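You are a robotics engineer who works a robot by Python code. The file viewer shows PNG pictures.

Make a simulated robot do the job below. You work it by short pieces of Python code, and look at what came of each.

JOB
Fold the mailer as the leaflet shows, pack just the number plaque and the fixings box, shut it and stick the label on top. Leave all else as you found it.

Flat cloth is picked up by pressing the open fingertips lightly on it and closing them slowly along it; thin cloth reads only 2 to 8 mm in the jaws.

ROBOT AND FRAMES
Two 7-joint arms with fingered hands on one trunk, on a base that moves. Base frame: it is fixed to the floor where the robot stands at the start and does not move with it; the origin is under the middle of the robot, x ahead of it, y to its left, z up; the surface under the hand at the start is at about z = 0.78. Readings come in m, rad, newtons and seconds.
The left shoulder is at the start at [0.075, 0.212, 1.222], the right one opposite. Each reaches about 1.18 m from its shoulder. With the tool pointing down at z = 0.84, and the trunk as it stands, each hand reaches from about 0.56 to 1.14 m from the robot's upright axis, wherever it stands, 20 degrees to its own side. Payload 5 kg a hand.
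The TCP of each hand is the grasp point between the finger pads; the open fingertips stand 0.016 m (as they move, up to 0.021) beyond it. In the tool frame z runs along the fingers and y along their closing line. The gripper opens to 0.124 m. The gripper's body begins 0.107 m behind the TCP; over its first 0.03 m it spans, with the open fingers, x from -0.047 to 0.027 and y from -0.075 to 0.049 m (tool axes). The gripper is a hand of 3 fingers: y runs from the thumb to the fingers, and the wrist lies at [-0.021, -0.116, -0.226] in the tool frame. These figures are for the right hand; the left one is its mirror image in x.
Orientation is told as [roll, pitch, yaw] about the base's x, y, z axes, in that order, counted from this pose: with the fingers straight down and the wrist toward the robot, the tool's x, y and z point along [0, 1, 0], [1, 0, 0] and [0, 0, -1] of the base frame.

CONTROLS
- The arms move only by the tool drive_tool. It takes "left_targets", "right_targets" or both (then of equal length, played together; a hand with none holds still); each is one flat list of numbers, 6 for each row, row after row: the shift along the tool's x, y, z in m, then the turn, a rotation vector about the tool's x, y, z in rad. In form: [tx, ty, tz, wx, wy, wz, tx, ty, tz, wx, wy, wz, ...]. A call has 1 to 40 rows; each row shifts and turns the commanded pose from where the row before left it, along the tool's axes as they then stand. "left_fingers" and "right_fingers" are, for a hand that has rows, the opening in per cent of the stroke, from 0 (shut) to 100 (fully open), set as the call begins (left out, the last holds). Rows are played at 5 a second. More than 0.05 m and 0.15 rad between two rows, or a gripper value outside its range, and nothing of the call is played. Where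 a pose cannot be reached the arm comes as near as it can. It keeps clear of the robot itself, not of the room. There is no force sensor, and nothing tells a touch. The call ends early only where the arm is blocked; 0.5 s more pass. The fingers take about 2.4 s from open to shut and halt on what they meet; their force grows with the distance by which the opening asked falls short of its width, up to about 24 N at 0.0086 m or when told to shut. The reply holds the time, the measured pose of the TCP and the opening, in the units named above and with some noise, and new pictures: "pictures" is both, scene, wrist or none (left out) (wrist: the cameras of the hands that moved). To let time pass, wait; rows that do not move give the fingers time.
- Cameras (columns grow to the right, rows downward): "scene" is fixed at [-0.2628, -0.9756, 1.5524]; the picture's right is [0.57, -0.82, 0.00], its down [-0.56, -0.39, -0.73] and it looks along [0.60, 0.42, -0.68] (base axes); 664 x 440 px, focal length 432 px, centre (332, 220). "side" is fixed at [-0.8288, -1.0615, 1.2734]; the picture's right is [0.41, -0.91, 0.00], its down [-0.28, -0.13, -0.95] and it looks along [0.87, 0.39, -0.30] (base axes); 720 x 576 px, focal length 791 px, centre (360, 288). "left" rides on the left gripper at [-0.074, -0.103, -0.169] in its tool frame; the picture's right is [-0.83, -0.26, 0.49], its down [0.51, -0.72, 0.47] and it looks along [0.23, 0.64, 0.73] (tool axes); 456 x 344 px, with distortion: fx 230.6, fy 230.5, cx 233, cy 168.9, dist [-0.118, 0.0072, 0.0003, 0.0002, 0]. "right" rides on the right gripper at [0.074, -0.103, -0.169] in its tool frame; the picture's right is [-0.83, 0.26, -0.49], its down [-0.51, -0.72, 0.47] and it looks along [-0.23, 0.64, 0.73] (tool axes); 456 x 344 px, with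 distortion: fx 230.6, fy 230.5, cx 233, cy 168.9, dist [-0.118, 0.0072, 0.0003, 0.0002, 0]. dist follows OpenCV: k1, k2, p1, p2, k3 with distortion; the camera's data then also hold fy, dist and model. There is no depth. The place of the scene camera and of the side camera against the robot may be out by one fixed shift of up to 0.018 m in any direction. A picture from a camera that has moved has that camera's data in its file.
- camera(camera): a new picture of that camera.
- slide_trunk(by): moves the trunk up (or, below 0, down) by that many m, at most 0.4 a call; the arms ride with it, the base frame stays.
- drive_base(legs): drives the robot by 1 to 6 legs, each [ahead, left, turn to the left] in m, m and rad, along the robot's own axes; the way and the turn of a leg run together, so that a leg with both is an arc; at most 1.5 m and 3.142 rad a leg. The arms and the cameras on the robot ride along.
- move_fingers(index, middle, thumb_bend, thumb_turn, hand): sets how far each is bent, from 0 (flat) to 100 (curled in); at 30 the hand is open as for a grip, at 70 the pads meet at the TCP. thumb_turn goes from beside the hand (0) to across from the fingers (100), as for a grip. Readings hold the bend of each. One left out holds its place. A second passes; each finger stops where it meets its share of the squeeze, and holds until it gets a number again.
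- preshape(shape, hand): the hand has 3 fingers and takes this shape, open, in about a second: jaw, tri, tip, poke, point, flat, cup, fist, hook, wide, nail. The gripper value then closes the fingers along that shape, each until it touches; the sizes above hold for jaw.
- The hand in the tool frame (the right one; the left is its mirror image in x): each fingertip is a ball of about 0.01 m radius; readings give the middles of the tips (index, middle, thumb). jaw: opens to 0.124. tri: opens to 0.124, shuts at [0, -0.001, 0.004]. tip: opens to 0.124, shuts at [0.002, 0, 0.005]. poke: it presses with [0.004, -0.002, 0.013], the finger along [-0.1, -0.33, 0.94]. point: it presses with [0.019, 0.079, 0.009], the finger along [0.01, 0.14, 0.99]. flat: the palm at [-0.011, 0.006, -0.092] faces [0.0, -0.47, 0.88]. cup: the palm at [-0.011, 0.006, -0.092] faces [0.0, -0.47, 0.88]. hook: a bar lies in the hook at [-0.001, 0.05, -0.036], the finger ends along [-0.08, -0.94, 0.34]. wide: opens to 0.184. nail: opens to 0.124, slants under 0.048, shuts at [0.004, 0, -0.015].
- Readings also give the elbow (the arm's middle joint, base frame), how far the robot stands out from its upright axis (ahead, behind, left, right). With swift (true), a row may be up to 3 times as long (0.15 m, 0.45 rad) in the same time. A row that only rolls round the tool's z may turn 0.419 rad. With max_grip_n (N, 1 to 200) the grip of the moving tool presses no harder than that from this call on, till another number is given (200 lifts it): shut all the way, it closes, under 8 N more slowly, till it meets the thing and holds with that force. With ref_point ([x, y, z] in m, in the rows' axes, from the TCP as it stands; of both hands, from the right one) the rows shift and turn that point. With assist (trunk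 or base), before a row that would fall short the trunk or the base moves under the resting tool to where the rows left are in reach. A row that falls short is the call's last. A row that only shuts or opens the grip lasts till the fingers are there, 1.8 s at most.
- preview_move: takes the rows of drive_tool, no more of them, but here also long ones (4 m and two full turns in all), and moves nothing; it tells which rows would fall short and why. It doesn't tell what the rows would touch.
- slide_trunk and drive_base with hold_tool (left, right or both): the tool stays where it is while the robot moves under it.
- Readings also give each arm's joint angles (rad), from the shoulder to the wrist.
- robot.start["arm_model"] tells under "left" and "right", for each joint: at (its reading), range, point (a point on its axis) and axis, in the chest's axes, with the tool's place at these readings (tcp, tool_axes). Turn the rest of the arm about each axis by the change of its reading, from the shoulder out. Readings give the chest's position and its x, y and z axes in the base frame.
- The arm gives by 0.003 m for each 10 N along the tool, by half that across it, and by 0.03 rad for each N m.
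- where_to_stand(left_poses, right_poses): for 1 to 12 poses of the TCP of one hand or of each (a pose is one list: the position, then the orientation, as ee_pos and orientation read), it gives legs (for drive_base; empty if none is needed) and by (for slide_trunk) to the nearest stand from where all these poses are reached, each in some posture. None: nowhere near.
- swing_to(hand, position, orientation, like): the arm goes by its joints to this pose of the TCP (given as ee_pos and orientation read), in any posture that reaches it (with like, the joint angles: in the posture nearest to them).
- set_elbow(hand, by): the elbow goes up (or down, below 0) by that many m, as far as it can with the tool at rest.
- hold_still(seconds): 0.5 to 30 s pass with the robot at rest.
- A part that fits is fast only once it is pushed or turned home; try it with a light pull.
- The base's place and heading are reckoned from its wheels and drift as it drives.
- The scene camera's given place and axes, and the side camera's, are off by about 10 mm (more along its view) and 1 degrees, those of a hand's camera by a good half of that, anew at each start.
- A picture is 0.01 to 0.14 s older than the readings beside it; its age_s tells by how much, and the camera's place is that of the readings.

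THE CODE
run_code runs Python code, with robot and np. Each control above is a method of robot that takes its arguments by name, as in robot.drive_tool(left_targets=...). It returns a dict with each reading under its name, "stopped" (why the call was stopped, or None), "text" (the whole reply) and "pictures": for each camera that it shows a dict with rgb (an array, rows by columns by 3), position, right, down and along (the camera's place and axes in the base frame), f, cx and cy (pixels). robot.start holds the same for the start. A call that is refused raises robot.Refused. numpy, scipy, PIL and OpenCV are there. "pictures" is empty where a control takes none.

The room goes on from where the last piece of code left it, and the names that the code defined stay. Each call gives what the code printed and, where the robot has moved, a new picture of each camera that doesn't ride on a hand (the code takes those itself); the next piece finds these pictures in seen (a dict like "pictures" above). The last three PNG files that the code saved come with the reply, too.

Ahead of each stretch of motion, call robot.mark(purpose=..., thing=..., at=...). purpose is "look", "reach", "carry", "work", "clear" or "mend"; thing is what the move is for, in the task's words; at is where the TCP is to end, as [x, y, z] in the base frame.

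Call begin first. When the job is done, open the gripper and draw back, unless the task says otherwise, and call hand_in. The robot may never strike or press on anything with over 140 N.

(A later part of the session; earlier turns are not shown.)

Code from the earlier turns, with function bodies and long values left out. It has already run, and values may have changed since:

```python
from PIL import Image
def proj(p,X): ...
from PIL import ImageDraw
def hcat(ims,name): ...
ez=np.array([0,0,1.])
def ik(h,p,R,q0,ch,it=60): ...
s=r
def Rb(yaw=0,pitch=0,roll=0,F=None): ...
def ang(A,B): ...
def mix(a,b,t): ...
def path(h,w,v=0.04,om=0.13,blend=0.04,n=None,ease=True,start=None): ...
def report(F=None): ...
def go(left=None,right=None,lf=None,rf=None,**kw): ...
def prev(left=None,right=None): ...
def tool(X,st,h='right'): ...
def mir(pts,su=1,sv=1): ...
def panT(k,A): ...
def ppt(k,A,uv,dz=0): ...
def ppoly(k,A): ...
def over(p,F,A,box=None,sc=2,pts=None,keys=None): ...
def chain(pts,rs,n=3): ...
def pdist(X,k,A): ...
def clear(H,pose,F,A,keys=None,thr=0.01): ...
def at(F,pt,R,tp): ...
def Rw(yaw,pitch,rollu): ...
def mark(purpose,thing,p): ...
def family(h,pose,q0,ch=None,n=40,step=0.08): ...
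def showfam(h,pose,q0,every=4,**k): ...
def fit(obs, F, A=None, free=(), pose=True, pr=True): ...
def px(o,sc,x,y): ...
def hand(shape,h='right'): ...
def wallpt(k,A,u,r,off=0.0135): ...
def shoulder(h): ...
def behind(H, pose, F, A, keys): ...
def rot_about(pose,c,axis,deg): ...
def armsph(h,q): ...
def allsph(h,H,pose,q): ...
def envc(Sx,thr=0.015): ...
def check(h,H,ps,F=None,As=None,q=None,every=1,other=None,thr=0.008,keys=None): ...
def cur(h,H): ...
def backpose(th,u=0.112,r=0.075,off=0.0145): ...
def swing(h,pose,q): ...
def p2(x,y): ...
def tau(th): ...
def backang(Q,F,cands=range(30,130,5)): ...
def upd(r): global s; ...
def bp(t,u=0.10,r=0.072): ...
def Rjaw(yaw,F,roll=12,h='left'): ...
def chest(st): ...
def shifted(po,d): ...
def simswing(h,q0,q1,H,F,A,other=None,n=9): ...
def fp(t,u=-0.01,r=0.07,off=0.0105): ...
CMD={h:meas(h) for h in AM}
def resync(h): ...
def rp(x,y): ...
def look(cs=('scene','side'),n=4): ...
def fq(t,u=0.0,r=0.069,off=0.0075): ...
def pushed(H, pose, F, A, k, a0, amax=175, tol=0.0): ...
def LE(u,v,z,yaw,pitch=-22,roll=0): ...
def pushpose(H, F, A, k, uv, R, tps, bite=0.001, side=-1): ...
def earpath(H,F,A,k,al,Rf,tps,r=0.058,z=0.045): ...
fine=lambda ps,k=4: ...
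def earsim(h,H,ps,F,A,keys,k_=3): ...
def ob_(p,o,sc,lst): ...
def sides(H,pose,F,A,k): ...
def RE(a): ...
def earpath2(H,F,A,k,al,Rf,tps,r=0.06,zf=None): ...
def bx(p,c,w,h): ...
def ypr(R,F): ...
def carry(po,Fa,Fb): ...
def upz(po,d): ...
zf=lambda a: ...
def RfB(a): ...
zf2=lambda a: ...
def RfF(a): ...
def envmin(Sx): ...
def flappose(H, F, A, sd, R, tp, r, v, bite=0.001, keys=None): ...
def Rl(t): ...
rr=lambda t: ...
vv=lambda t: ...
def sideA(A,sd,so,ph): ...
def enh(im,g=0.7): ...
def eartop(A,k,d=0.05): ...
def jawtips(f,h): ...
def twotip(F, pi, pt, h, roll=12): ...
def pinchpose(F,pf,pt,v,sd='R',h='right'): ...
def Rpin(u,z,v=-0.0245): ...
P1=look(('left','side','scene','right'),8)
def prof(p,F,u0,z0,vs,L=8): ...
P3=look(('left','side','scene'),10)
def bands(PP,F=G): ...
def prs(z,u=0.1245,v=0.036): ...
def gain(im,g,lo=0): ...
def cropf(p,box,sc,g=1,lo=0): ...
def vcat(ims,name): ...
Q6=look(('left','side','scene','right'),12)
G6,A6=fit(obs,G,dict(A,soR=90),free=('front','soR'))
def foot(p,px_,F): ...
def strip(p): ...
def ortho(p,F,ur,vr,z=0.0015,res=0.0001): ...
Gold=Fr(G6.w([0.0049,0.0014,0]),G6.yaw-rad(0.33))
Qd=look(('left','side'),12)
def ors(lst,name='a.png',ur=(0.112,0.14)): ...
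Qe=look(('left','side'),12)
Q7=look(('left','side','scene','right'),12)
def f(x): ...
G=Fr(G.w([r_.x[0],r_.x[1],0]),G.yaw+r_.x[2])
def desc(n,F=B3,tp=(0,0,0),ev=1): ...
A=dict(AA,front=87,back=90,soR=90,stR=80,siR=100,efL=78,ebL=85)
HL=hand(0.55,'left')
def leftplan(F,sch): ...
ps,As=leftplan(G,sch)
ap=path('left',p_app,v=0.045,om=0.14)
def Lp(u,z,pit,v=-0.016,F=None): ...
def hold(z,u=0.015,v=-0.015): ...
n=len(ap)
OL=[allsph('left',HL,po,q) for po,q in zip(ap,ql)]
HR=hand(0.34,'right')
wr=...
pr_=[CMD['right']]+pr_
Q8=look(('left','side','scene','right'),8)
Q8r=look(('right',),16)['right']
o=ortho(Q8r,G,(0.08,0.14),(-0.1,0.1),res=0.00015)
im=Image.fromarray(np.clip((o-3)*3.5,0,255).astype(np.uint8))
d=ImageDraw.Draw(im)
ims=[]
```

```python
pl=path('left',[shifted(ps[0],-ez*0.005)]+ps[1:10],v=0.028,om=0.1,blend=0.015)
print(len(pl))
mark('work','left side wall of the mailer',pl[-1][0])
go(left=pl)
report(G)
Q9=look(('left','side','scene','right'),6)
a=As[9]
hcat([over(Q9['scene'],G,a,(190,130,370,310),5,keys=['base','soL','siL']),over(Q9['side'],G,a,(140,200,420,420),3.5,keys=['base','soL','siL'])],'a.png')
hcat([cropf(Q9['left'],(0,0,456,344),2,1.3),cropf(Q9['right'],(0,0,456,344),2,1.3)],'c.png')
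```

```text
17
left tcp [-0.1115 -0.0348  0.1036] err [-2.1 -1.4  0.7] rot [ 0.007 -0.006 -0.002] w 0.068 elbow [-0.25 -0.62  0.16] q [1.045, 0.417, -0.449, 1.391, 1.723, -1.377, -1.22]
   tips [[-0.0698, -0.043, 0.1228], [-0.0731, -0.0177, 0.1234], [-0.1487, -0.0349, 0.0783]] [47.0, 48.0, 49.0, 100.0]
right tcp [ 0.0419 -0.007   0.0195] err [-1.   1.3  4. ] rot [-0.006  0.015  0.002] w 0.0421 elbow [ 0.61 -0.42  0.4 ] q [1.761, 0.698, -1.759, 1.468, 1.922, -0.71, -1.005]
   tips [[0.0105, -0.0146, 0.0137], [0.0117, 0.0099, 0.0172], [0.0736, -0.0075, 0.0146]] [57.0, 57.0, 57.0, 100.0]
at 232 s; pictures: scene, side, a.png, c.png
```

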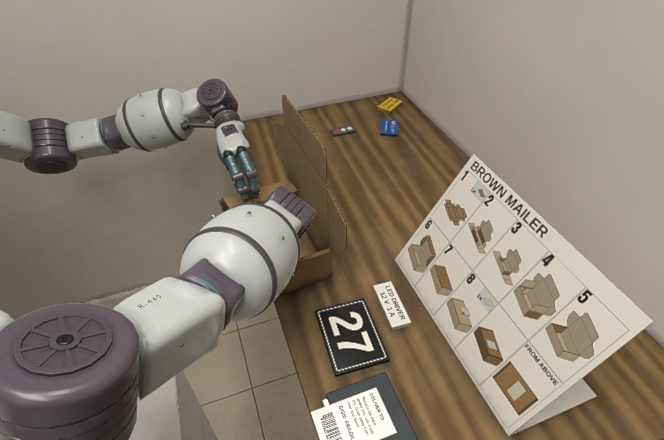

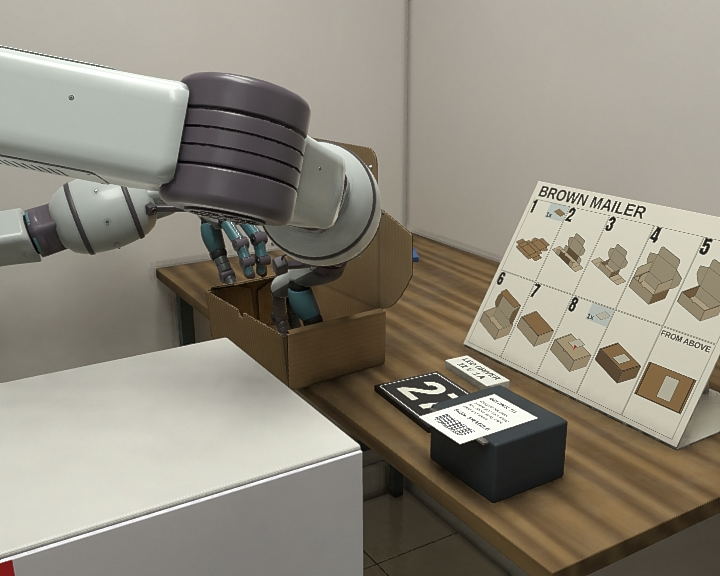

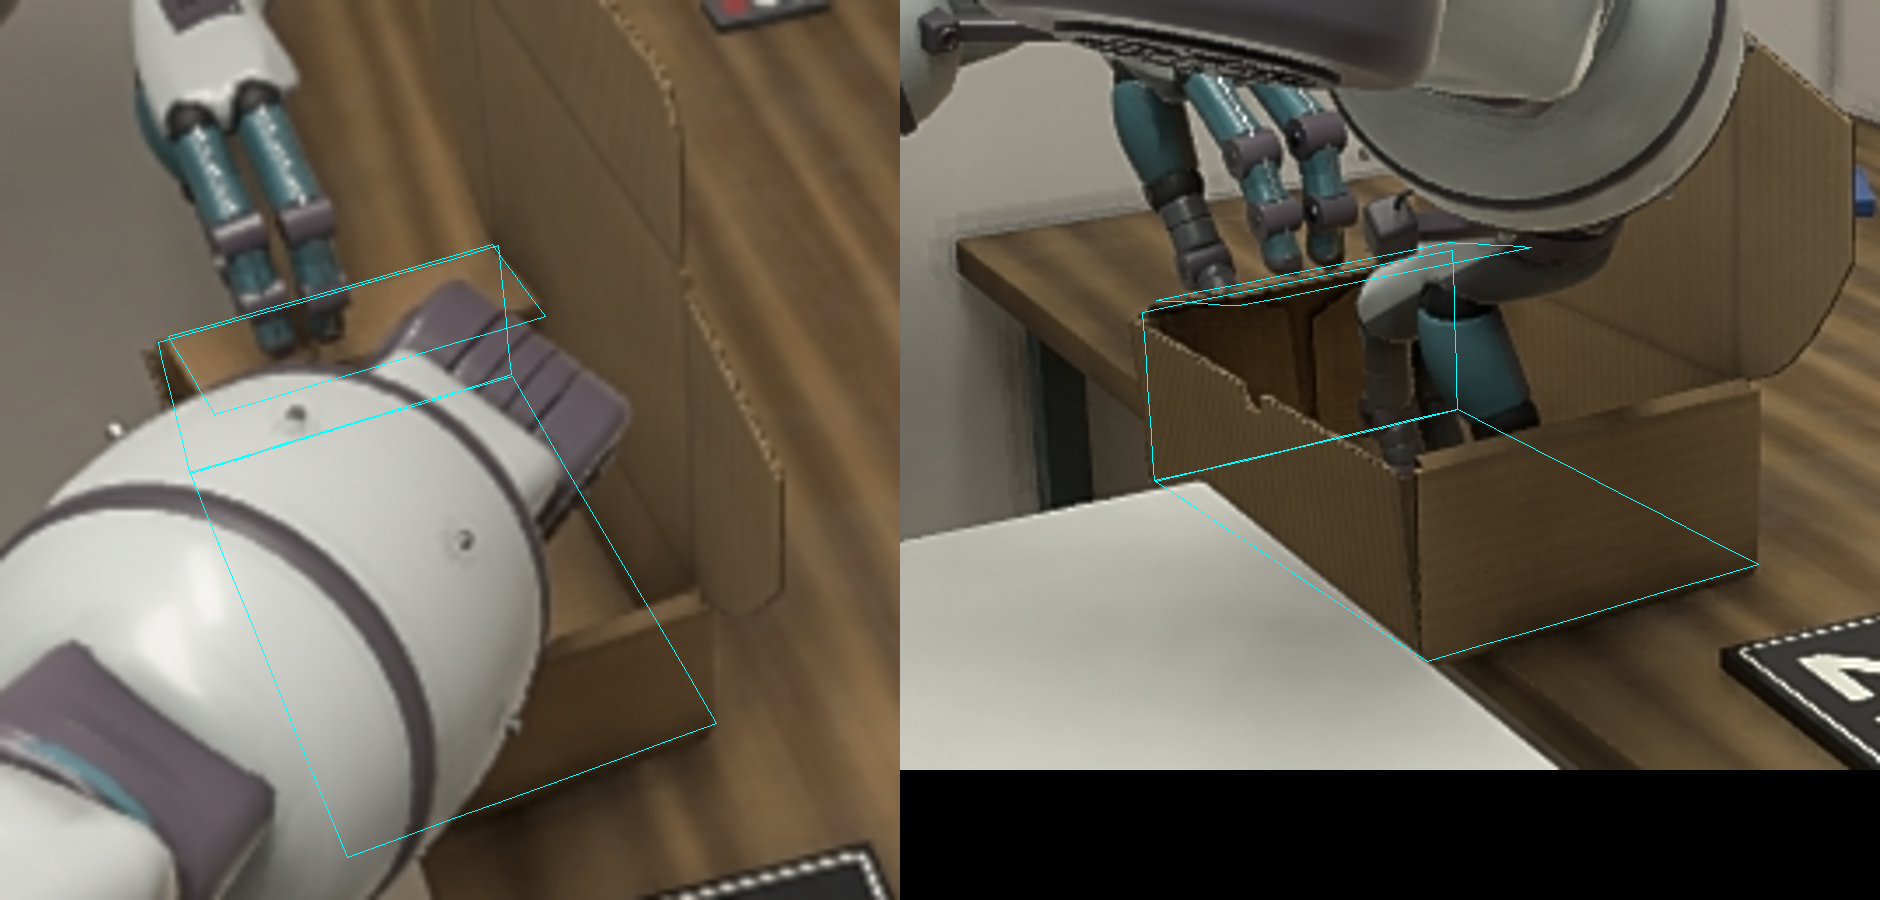

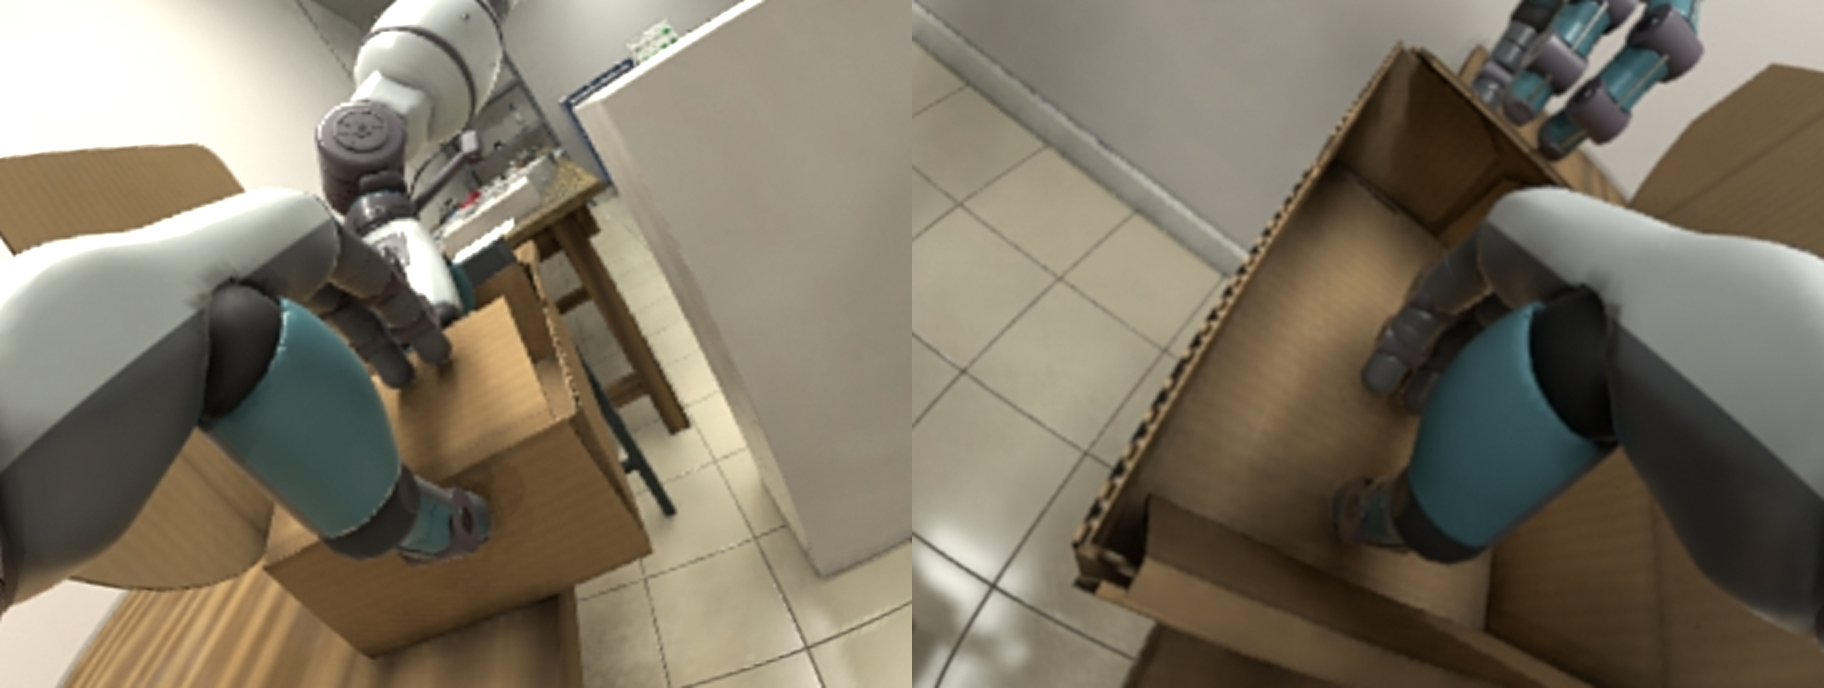

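```python
Q9=look(('left','side','right'),12)
hcat([cropf(Q9['right'],(190,10,340,140),7,2.5),cropf(Q9['left'],(200,170,340,290),6,1.4)],'a.png')
hcat([cropf(Q9['side'],(195,265,305,345),12,2.2)],'b.png')
```

```text
at 232 s; pictures: a.png, b.png
```

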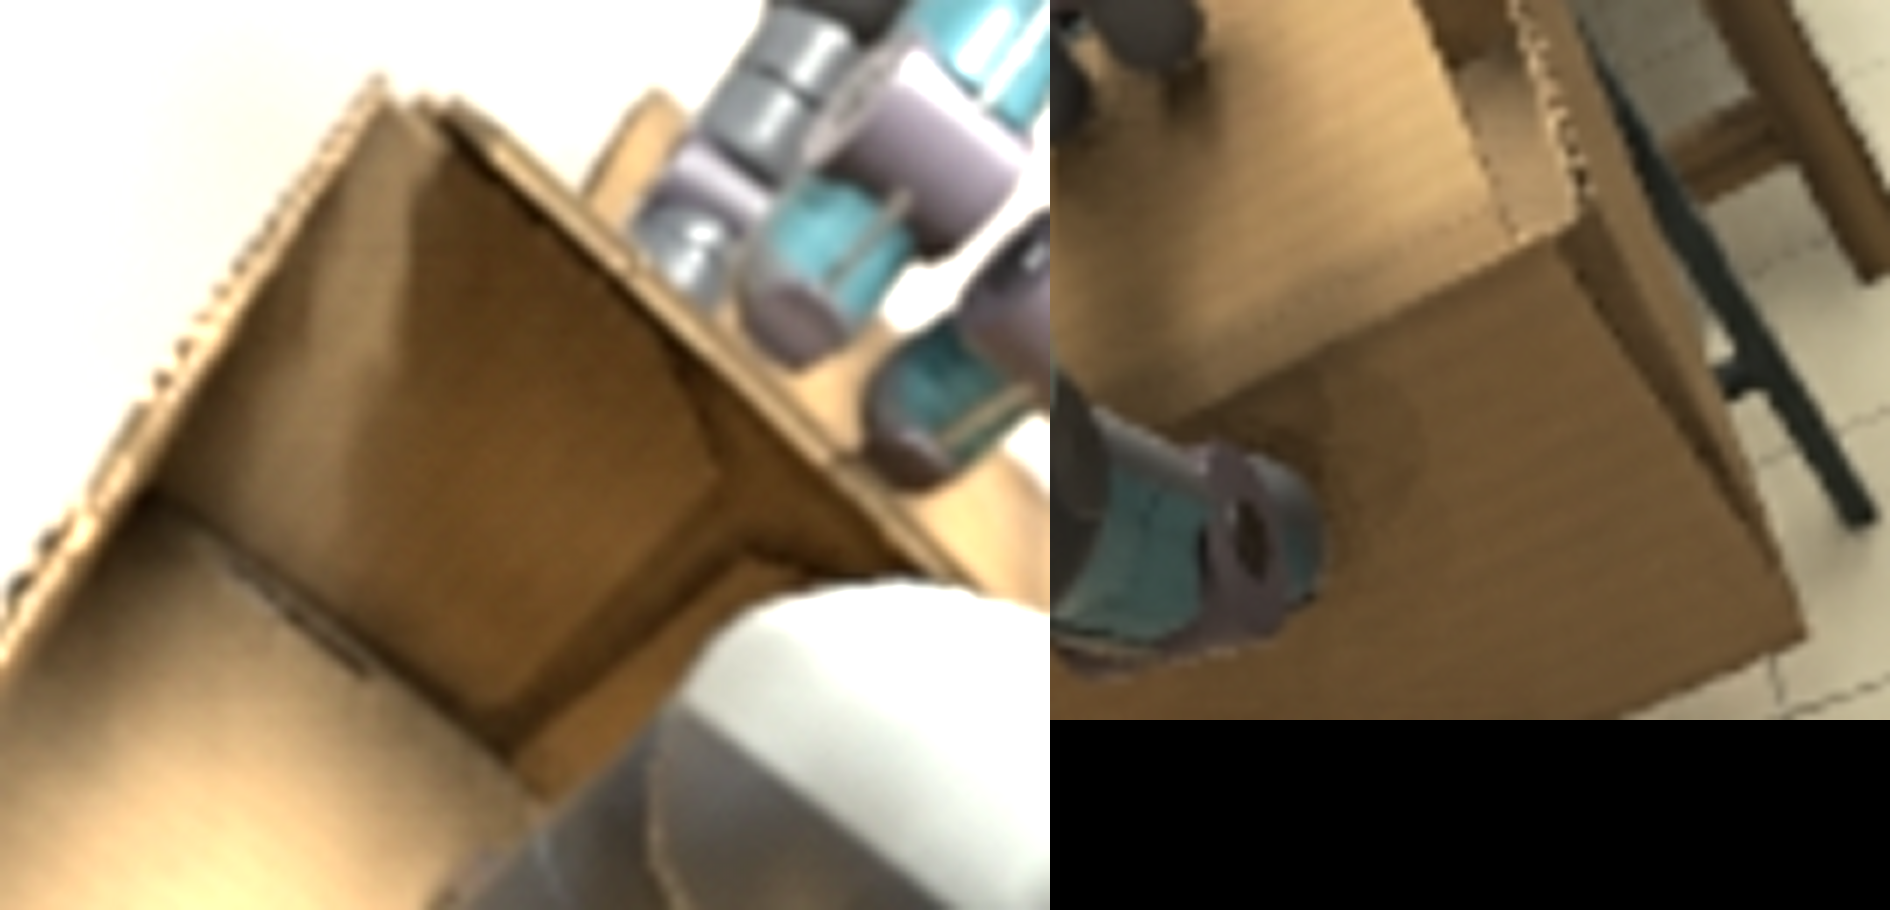

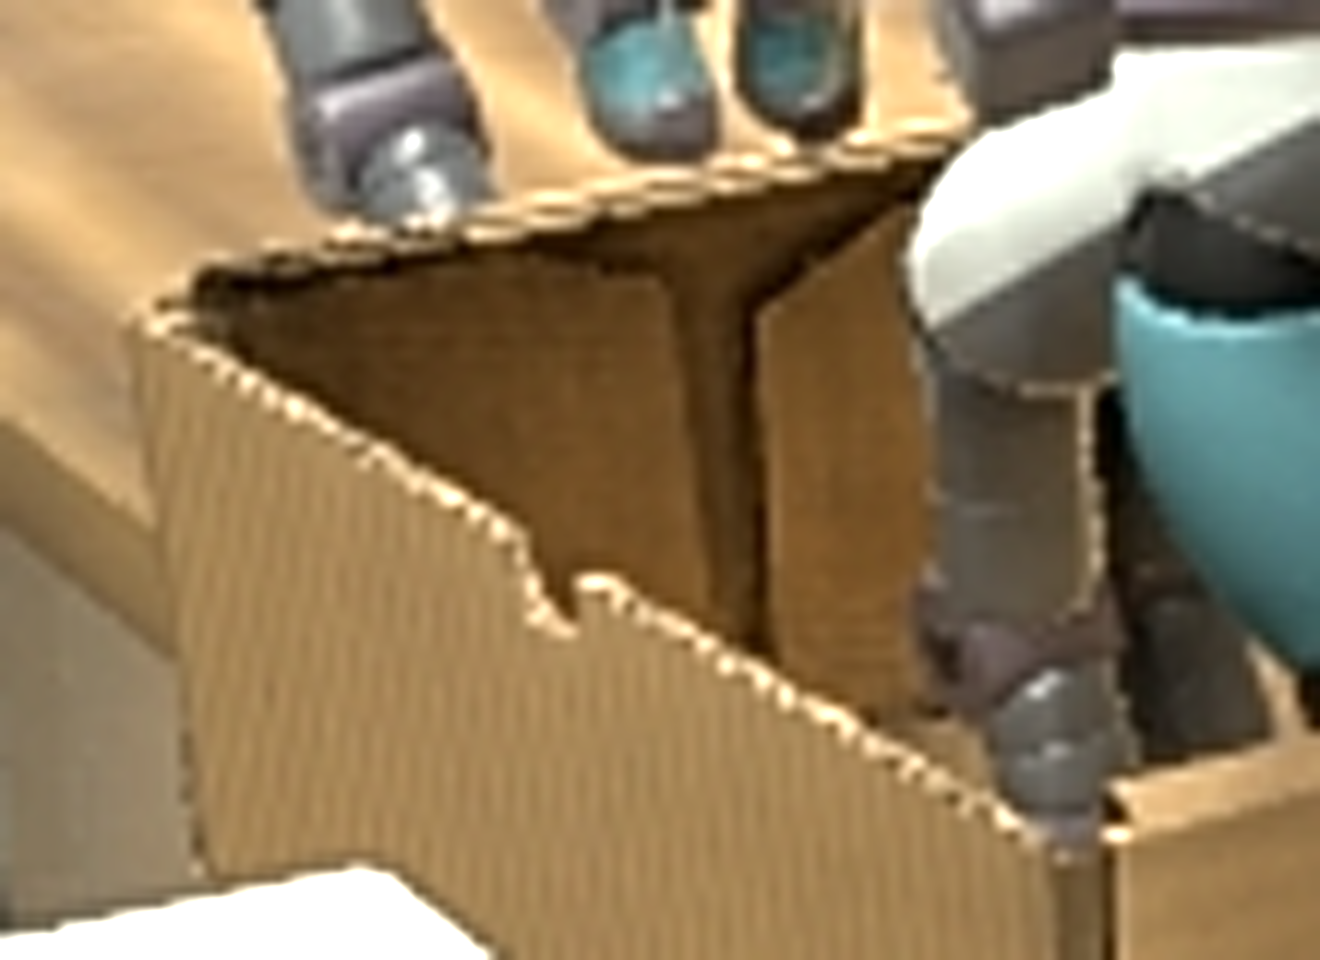

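```python
A=dict(A,front=85,efL=90,ebL=90,stR=75,siR=89)
a9=sideA(A,'L',90,78)
OLs=[allsph('left',HL,po,q) for po,q in zip(ps[9:],check('left',HL,ps[9:],every=100))]
def tiltpose(F,pf,pt,h,roll=0):
    # finger midpoint at pf, thumb tip at pt
    pf=np.array(pf);pt=np.array(pt);d=pf-pt;L=np.linalg.norm(d);f=(L-0.021)/0.1225
    R=Rb(np.degrees(np.arctan2(-d[0],d[1])),np.degrees(np.arcsin(d[2]/L))-1,roll,F)
    i_,m_,t_=jawtips(f,h);return at(F,pf,R,(i_+m_)/2),f
for pf,pt,ro_ in [((0.025,-0.018,0.0145),(0.075,-0.109,0.062),0),((0.035,-0.018,0.0145),(0.065,-0.109,0.062),0),((0.02,-0.025,0.0145),(0.085,-0.108,0.055),0),((0.03,-0.025,0.0145),(0.075,-0.108,0.055),0)]:
    po,f=tiltpose(G,pf,pt,'right',ro_);H=hand(f,'right');print(round(f,2),ypr(po[1],G))
    check('right',H,[mix(upz(CMD['right'],0.08),po,0.5),po],G,a9,other=OLs[0],thr=0.015,every=1)
    for O in OLs[2::2]: check('right',H,[po],other=O)
```

```text
0  m0.63 q [ 1.   0.4 -0.5  1.4  1.7 -1.4 -1.2] el [-0.25 -0.62  0.16] {}
4  m0.64 q [ 1.1  0.4 -0.6  1.4  1.5 -1.4 -1.1] el [-0.25 -0.6   0.17] {}
0.76 [ 28.8 -25.6   0. ]
0  m0.55 q [ 2.   0.7 -2.   1.6  1.6 -0.7 -0. ] el [ 0.6 -0.4  0.5] {'siR': (13, 29, 'out'), 'other': (39, 11, 6)}
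1  m0.45 q [ 2.1  0.6 -2.1  1.6  1.5 -0.9  0.7] el [ 0.56 -0.38  0.51] {'table': (4, 9), 'base': (1, 9, 'in'), 'front': (-13, 26, 'in')}
0  m0.46 q [ 2.1  0.6 -2.1  1.6  1.5 -0.9  0.7] el [ 0.56 -0.38  0.51] {'table': (4, 9), 'other': (39, 10, 6)}
0  m0.46 q [ 2.1  0.6 -2.1  1.6  1.5 -0.9  0.7] el [ 0.56 -0.38  0.51] {'table': (4, 9), 'other': (33, 10, 4)}
0.7 [ 18.2 -27.4  -0. ]
0  m0.53 q [ 2.   0.7 -2.   1.6  1.6 -0.7  0.1] el [ 0.6 -0.4  0.5] {}
1  m0.44 q [ 2.1  0.6 -2.1  1.6  1.5 -0.9  0.8] el [ 0.56 -0.38  0.51] {'table': (4, 9), 'base': (1, 9, 'in'), 'front': (-11, 26, 'in')}
0  m0.46 q [ 2.1  0.6 -2.1  1.6  1.5 -1.   0.8] el [ 0.56 -0.38  0.51] {'table': (4, 9)}
0  m0.46 q [ 2.1  0.6 -2.1  1.6  1.5 -1.   0.8] el [ 0.56 -0.38  0.51] {'table': (4, 9)}
0.75 [ 38.1 -22.    0. ]
0  m0.56 q [ 2.   0.7 -2.   1.7  1.6 -0.7 -0.1] el [ 0.61 -0.4   0.49] {'siR': (9, 29, 'out'), 'other': (40, 3, 9)}
1  m0.46 q [ 2.1  0.6 -2.1  1.7  1.4 -0.8  0.5] el [ 0.58 -0.39  0.5 ] {'table': (4, 9), 'base': (1, 9, 'in'), 'front': (-12, 26, 'out')}
0  m0.47 q [ 2.   0.6 -2.1  1.7  1.4 -0.8  0.5] el [ 0.58 -0.39  0.5 ] {'table': (4, 9), 'other': (37, 10, 6)}
0  m0.47 q [ 2.   0.6 -2.1  1.7  1.4 -0.8  0.5] el [ 0.58 -0.39  0.5 ] {'table': (4, 9), 'other': (30, 11, 6)}
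0.67 [ 28.5 -24.2   0. ]
0  m0.55 q [ 2.   0.7 -2.   1.7  1.6 -0.7  0. ] el [ 0.61 -0.4   0.49] {}
1  m0.45 q [ 2.1  0.6 -2.1  1.7  1.4 -0.9  0.7] el [ 0.57 -0.38  0.51] {'table': (4, 9), 'base': (1, 9, 'in'), 'front': (-13, 26, 'out')}
0  m0.46 q [ 2.1  0.6 -2.1  1.7  1.4 -0.9  0.7] el [ 0.57 -0.38  0.5 ] {'table': (4, 9)}
0  m0.46 q [ 2.1  0.6 -2.1  1.7  1.4 -0.9  0.7] el [ 0.57 -0.38  0.5 ] {'table': (4, 9), 'other': (36, 10, 5)}
at 232 s; pictures: none, as the robot has not moved
```

```python
for pf,pt in [((0.033,-0.022,0.0145),(0.07,-0.114,0.078)),((0.033,-0.03,0.0145),(0.07,-0.114,0.074)),((0.033,-0.012,0.0145),(0.07,-0.114,0.076)),((0.033,-0.022,0.0145),(0.07,-0.114,0.03))]:
    po,f=tiltpose(G,pf,pt,'right',0);H=hand(f,'right');print(round(f,2),ypr(po[1],G),G.l(po[0]+H[20:30,:3]@po[1].T).round(3)[4:].tolist())
    check('right',H,[po],G,a9,other=OLs[0],thr=0.02,every=1)
    check('right',H,[po],other=OLs[-1])
```

```text
0.79 [ 21.9 -33.6   0. ] [[0.049, -0.08, 0.119], [0.053, -0.088, 0.109], [0.057, -0.096, 0.099], [0.06, -0.101, 0.093], [0.063, -0.107, 0.087], [0.066, -0.113, 0.082]]
0  m0.45 q [ 2.1  0.5 -2.1  1.5  1.6 -1.   0.7] el [ 0.54 -0.37  0.51] {'table': (4, 9), 'base': (1, 9, 'in'), 'front': (-6, 27, 'out')}
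0  m0.45 q [ 2.1  0.5 -2.1  1.5  1.6 -1.   0.7] el [ 0.54 -0.37  0.51] {'table': (4, 9), 'other': (39, 10, 5)}
0.72 [ 23.8 -34.    0. ] [[0.048, -0.082, 0.116], [0.052, -0.09, 0.106], [0.056, -0.097, 0.095], [0.059, -0.102, 0.089], [0.063, -0.108, 0.083], [0.066, -0.113, 0.077]]
0  m0.45 q [ 2.1  0.5 -2.1  1.6  1.6 -1.   0.7] el [ 0.54 -0.37  0.51] {'table': (4, 9), 'base': (1, 9, 'in'), 'front': (-8, 27, 'out')}
0  m0.45 q [ 2.1  0.5 -2.1  1.6  1.6 -1.   0.7] el [ 0.54 -0.37  0.51] {'table': (4, 9), 'other': (35, 10, 5)}
0.85 [ 19.9 -30.5   0. ] [[0.05, -0.08, 0.119], [0.054, -0.088, 0.108], [0.057, -0.095, 0.097], [0.06, -0.101, 0.092], [0.063, -0.107, 0.086], [0.066, -0.113, 0.08]]
0  m0.45 q [ 2.1  0.5 -2.1  1.6  1.6 -1.   0.8] el [ 0.55 -0.37  0.51] {'table': (4, 9), 'base': (1, 9, 'in'), 'front': (-8, 27, 'out')}
0  m0.45 q [ 2.1  0.5 -2.1  1.6  1.6 -1.   0.8] el [ 0.55 -0.37  0.51] {'table': (4, 9)}
0.65 [21.9 -9.9  0. ] [[0.058, -0.103, 0.084], [0.06, -0.105, 0.071], [0.061, -0.107, 0.058], [0.063, -0.11, 0.05], [0.065, -0.112, 0.042], [0.066, -0.115, 0.034]]
0  m0.62 q [ 1.9  0.7 -1.9  1.8  0.9 -0.9  1.1] el [ 0.63 -0.41  0.45] {'table': (4, 9), 'base': (1, 9, 'in'), 'front': (-9, 24, 'out')}
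0  m0.62 q [ 1.9  0.7 -1.9  1.8  0.9 -0.9  1.1] el [ 0.63 -0.41  0.45] {'table': (4, 9)}
at 232 s; pictures: none, as the robot has not moved
```

```python
poH,fH=tiltpose(G,(0.033,-0.022,0.0145),(0.072,-0.124,0.08),'right',0);print(fH,ypr(poH[1],G))
def checkv(h,poses,f0,f1,F,a,other=None,rate=0.083,thr=0.008,every=1,delay=0):
    q=np.array(s[h+'_joint angles']);qs=[]
    for i,po in enumerate(poses):
        f=f0+np.clip(f1-f0,-rate*max(0,i+1-delay),rate*max(0,i+1-delay));H=hand(f,h)
        if i%every and i<len(poses)-1: q,e=ik(h,*po,q,chest(s))
        else:
            print('%d f%.2f'%(i,f),end=' ');q=check(h,H,[po],F,a[i] if isinstance(a,list) else a,q=q,other=other[i] if isinstance(other,list) else other,thr=thr)[0]
        qs.append(q)
    return qs
w1=at(G,(0.015,-0.012,0.05),Rb(70,-22,-3,G),jawtips(0.55,'right')[0])
w2=upz(shifted(poH,G.d([-0.005,-0.002,0])),0.04)
pr_=path('right',[w1,w2,upz(poH,-0.004)],v=0.03,om=0.14,blend=0.015)
_=checkv('right',pr_,0.34,fH,G,a9,OLs[0])
```

```text
0.8680744014646735 [ 20.9 -32.   -0. ]
0 f0.42 0  m0.74 q [ 1.8  0.7 -1.8  1.5  1.8 -0.7 -0.9] el [ 0.61 -0.41  0.42] {'table': (6, 19), 'base': (3, 19, 'in')}
1 f0.51 0  m0.66 q [ 1.9  0.7 -1.9  1.5  1.8 -0.7 -0.6] el [ 0.6  -0.4   0.45] {'siR': (7, 29, 'out')}
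2 f0.59 0  m0.61 q [ 2.   0.6 -2.   1.5  1.7 -0.8 -0.5] el [ 0.58 -0.39  0.47] {'siR': (6, 29, 'out'), 'other': (40, 37, 6)}
3 f0.67 0  m0.56 q [ 2.   0.6 -2.   1.5  1.7 -0.9 -0.3] el [ 0.57 -0.38  0.49] {'siR': (7, 29, 'out'), 'other': (35, 10, 6)}
4 f0.76 0  m0.54 q [ 2.   0.6 -2.   1.5  1.6 -0.9 -0.1] el [ 0.56 -0.38  0.51] {'other': (34, 10, 6)}
5 f0.84 0  m0.52 q [ 2.1  0.6 -2.   1.6  1.6 -0.9  0. ] el [ 0.56 -0.38  0.51] {'other': (34, 10, 6)}
6 f0.87 0  m0.51 q [ 2.1  0.6 -2.1  1.6  1.6 -0.9  0.2] el [ 0.56 -0.38  0.52] {'other': (35, 10, 6)}
7 f0.87 0  m0.49 q [ 2.1  0.6 -2.1  1.6  1.6 -1.   0.3] el [ 0.55 -0.38  0.52] {'other': (37, 10, 6)}
8 f0.87 0  m0.48 q [ 2.1  0.6 -2.1  1.6  1.6 -1.   0.5] el [ 0.55 -0.38  0.53] {}
9 f0.87 0  m0.47 q [ 2.1  0.5 -2.1  1.6  1.6 -1.   0.6] el [ 0.55 -0.38  0.53] {}
10 f0.87 0  m0.46 q [ 2.1  0.5 -2.1  1.6  1.6 -1.   0.7] el [ 0.55 -0.38  0.53] {}
11 f0.87 0  m0.45 q [ 2.1  0.5 -2.1  1.6  1.6 -1.   0.7] el [ 0.55 -0.37  0.52] {'table': (11, 9), 'base': (8, 9, 'in'), 'front': (7, 27, 'out')}
12 f0.87 0  m0.44 q [ 2.1  0.5 -2.1  1.6  1.6 -1.   0.7] el [ 0.55 -0.37  0.51] {'table': (0, 9), 'base': (-3, 9, 'in'), 'front': (-2, 26, 'out')}
at 232 s; pictures: none, as the robot has not moved
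```

```python
mark('reach','front wall of the mailer',pr_[-1][0])
go(right=pr_,rf=fH*100)
report(G)
Qx=look(('left','right'),4)
hcat([cropf(Qx['left'],(0,0,456,344),2,1.3),cropf(Qx['right'],(0,0,456,344),2,1.3)],'a.png')
```

```text
left tcp [-0.1116 -0.0347  0.1032] err [-2.2 -1.3  0.3] rot [ 0.003 -0.005 -0.   ] w 0.0674 elbow [-0.25 -0.62  0.15] q [1.047, 0.417, -0.45, 1.388, 1.723, -1.379, -1.218]
   tips [[-0.0709, -0.0415, 0.122], [-0.0719, -0.0174, 0.1214], [-0.1488, -0.0349, 0.0779]] [48.0, 48.0, 49.0, 100.0]
right tcp [ 0.0479 -0.0699  0.0509] err [-0.1  1.3  3. ] rot [ 0.005  0.005 -0.   ] w 0.1074 elbow [ 0.55 -0.37  0.51] q [2.066, 0.543, -2.108, 1.59, 1.567, -1.0, 0.735]
   tips [[0.0219, -0.0246, 0.0139], [0.0435, -0.0164, 0.0148], [0.0682, -0.1232, 0.0811]] [36.0, 35.0, 35.0, 98.0]
at 235 s; pictures: scene, side, a.png
```

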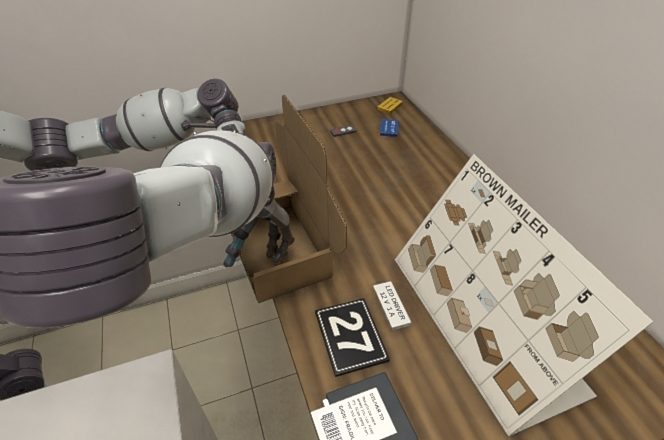

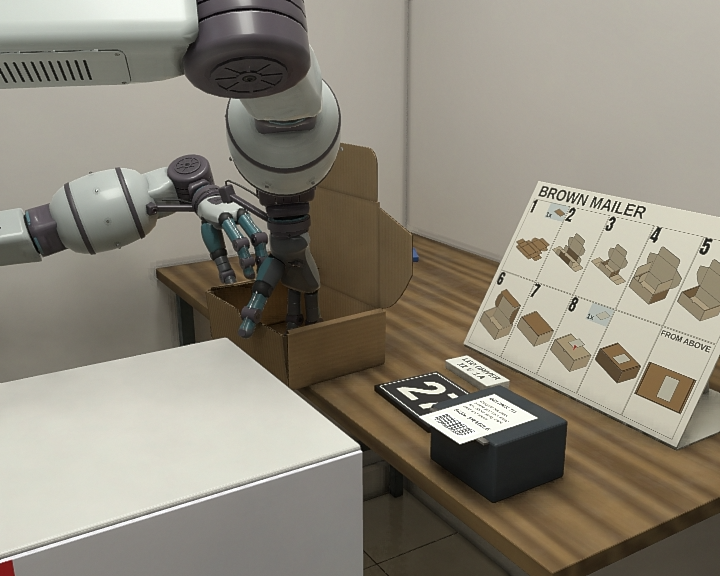

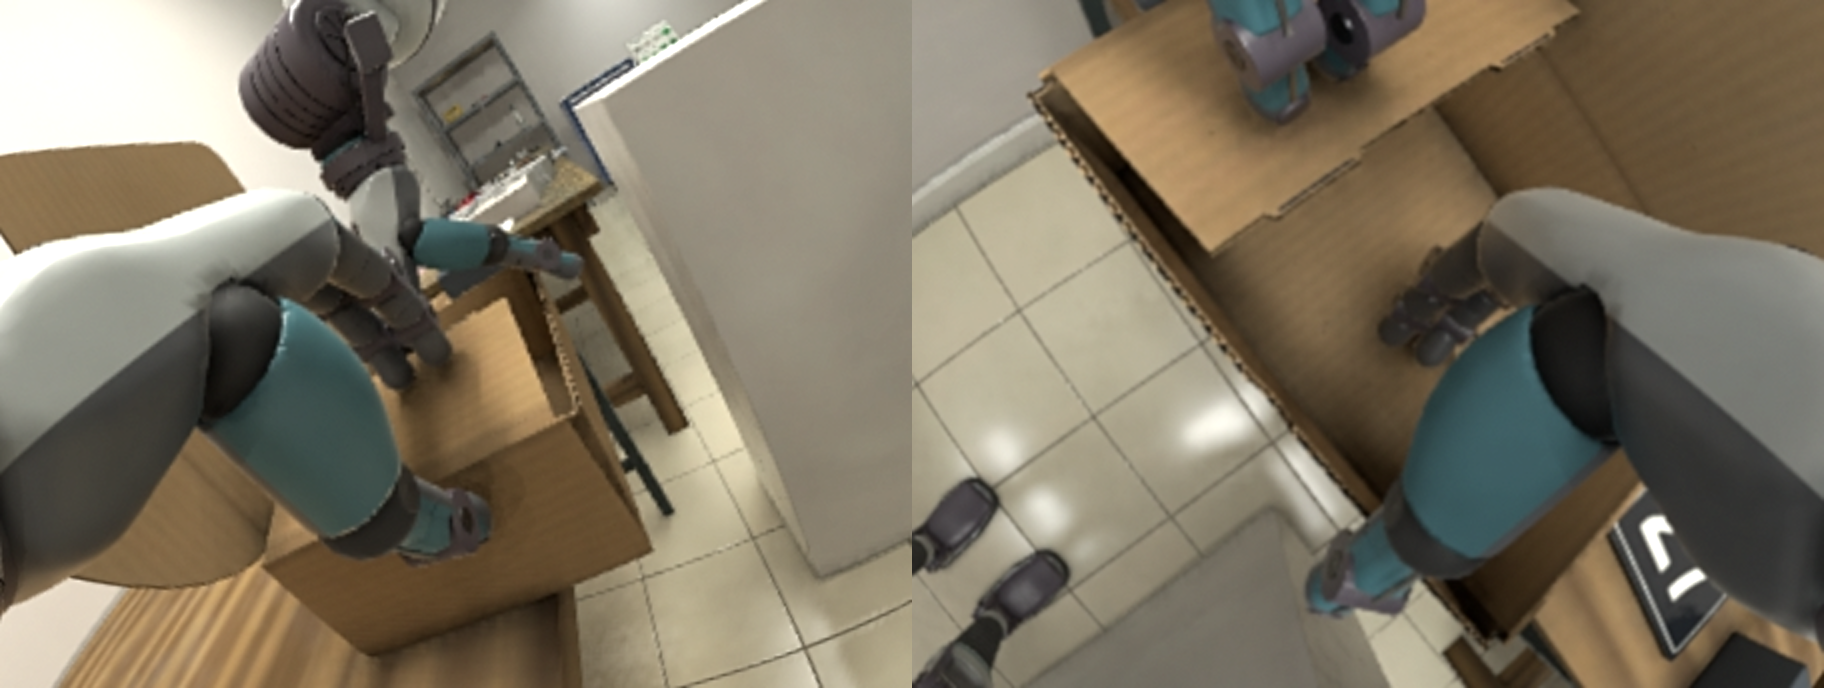

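```python
Qx=look(('right',),16)
hcat([cropf(Qx['right'],(160,65,240,125),10,1.4),cropf(Qx['right'],(275,0,345,50),10,1.6)],'b.png')
mark('work','front wall of the mailer',CMD['right'][0])
upd(robot.move_fingers(hand='right',thumb_bend=46))
report(G)
Qx=look(('left','right'),4)
hcat([cropf(Qx['left'],(0,0,456,344),2,1.3),cropf(Qx['right'],(0,0,456,344),2,1.3)],'a.png')
```

```text
left tcp [-0.1115 -0.035   0.1034] err [-2.1 -1.6  0.5] rot [ 0.003 -0.005 -0.   ] w 0.0675 elbow [-0.25 -0.62  0.15] q [1.047, 0.417, -0.45, 1.389, 1.723, -1.379, -1.216]
   tips [[-0.0709, -0.0418, 0.1222], [-0.072, -0.0189, 0.122], [-0.1487, -0.0352, 0.0781]] [48.0, 48.0, 49.0, 100.0]
right tcp [ 0.048  -0.0701  0.0506] err [-0.   1.2  2.7] rot [ 0.011  0.01  -0.001] w 0.0933 elbow [ 0.55 -0.37  0.51] q [2.068, 0.545, -2.108, 1.595, 1.562, -0.995, 0.738]
   tips [[0.022, -0.0259, 0.0142], [0.0435, -0.0164, 0.0149], [0.0596, -0.109, 0.0714]] [36.0, 35.0, 47.0, 98.0]
at 236 s; pictures: scene, side, b.png, a.png
```

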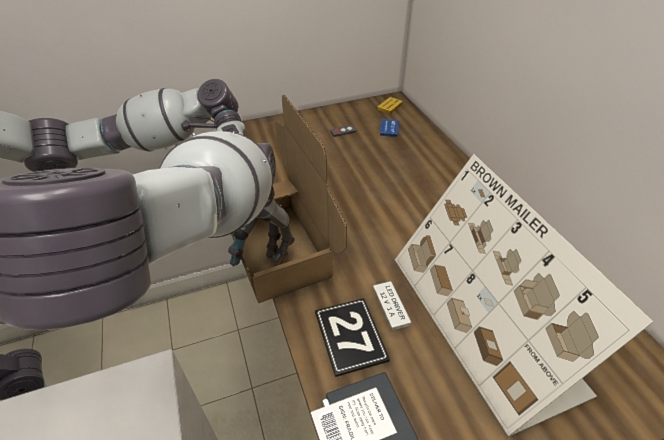

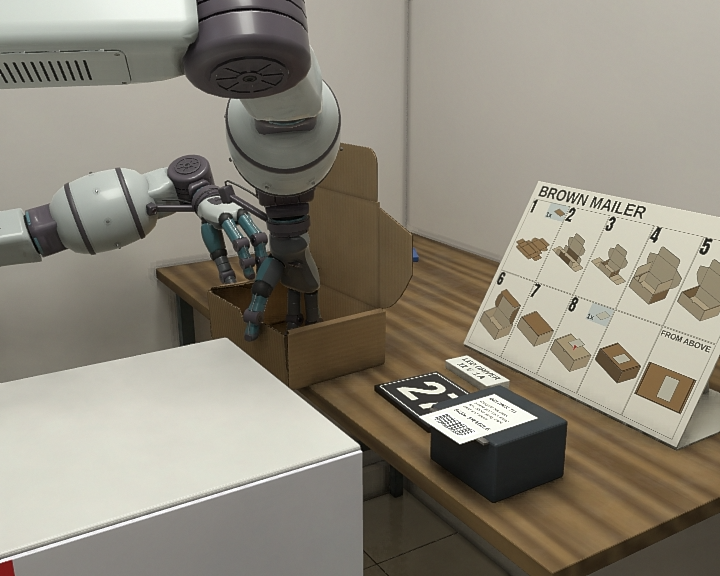

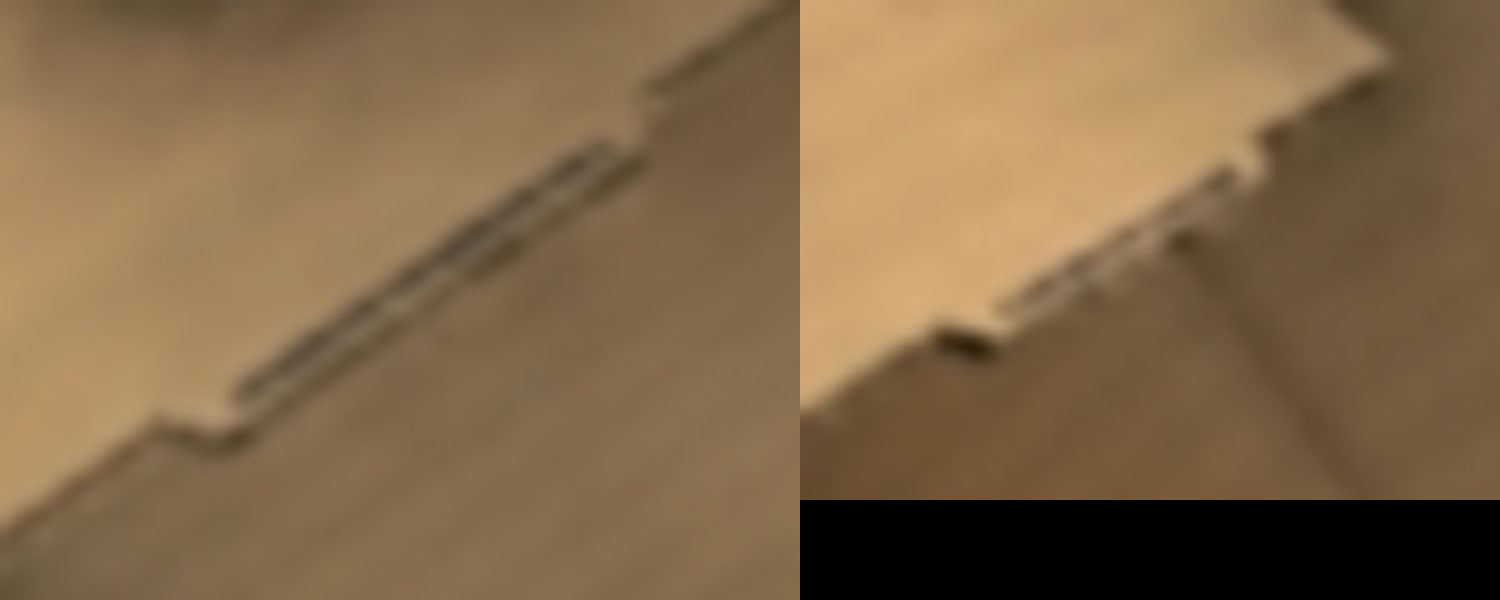

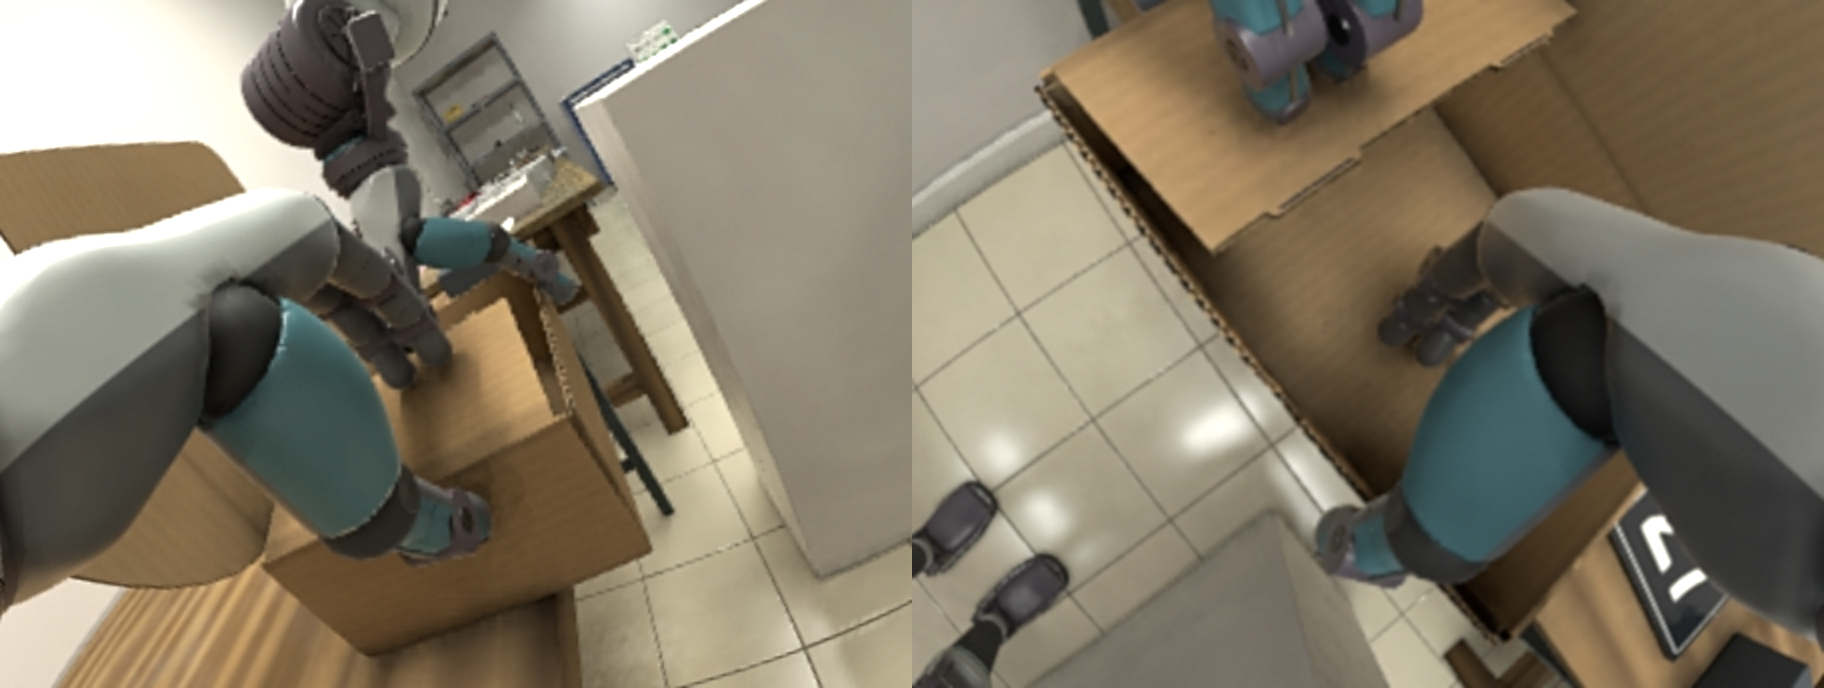

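```python
upd(robot.move_fingers(hand='right',thumb_bend=53))
report(G)
Qx=look(('left','right'),4)
hcat([cropf(Qx['left'],(200,110,340,290),4,1.3),cropf(Qx['right'],(40,0,340,200),4,1.3)],'a.png')
```

```text
left tcp [-0.1117 -0.0354  0.1042] err [-2.3 -2.   1.3] rot [ 0.003 -0.005 -0.002] w 0.0675 elbow [-0.25 -0.62  0.15] q [1.047, 0.417, -0.45, 1.389, 1.723, -1.381, -1.218]
   tips [[-0.0711, -0.0423, 0.123], [-0.0727, -0.0183, 0.1233], [-0.1489, -0.0356, 0.0789]] [48.0, 48.0, 49.0, 100.0]
right tcp [ 0.0487 -0.0693  0.0507] err [0.7 1.9 2.8] rot [ 0.011  0.009 -0.001] w 0.0848 elbow [ 0.55 -0.37  0.51] q [2.068, 0.546, -2.108, 1.597, 1.562, -0.997, 0.74]
   tips [[0.0227, -0.0241, 0.0141], [0.0442, -0.0156, 0.015], [0.057, -0.1014, 0.0661]] [35.0, 35.0, 50.0, 98.0]
at 237 s; pictures: scene, side, a.png
```

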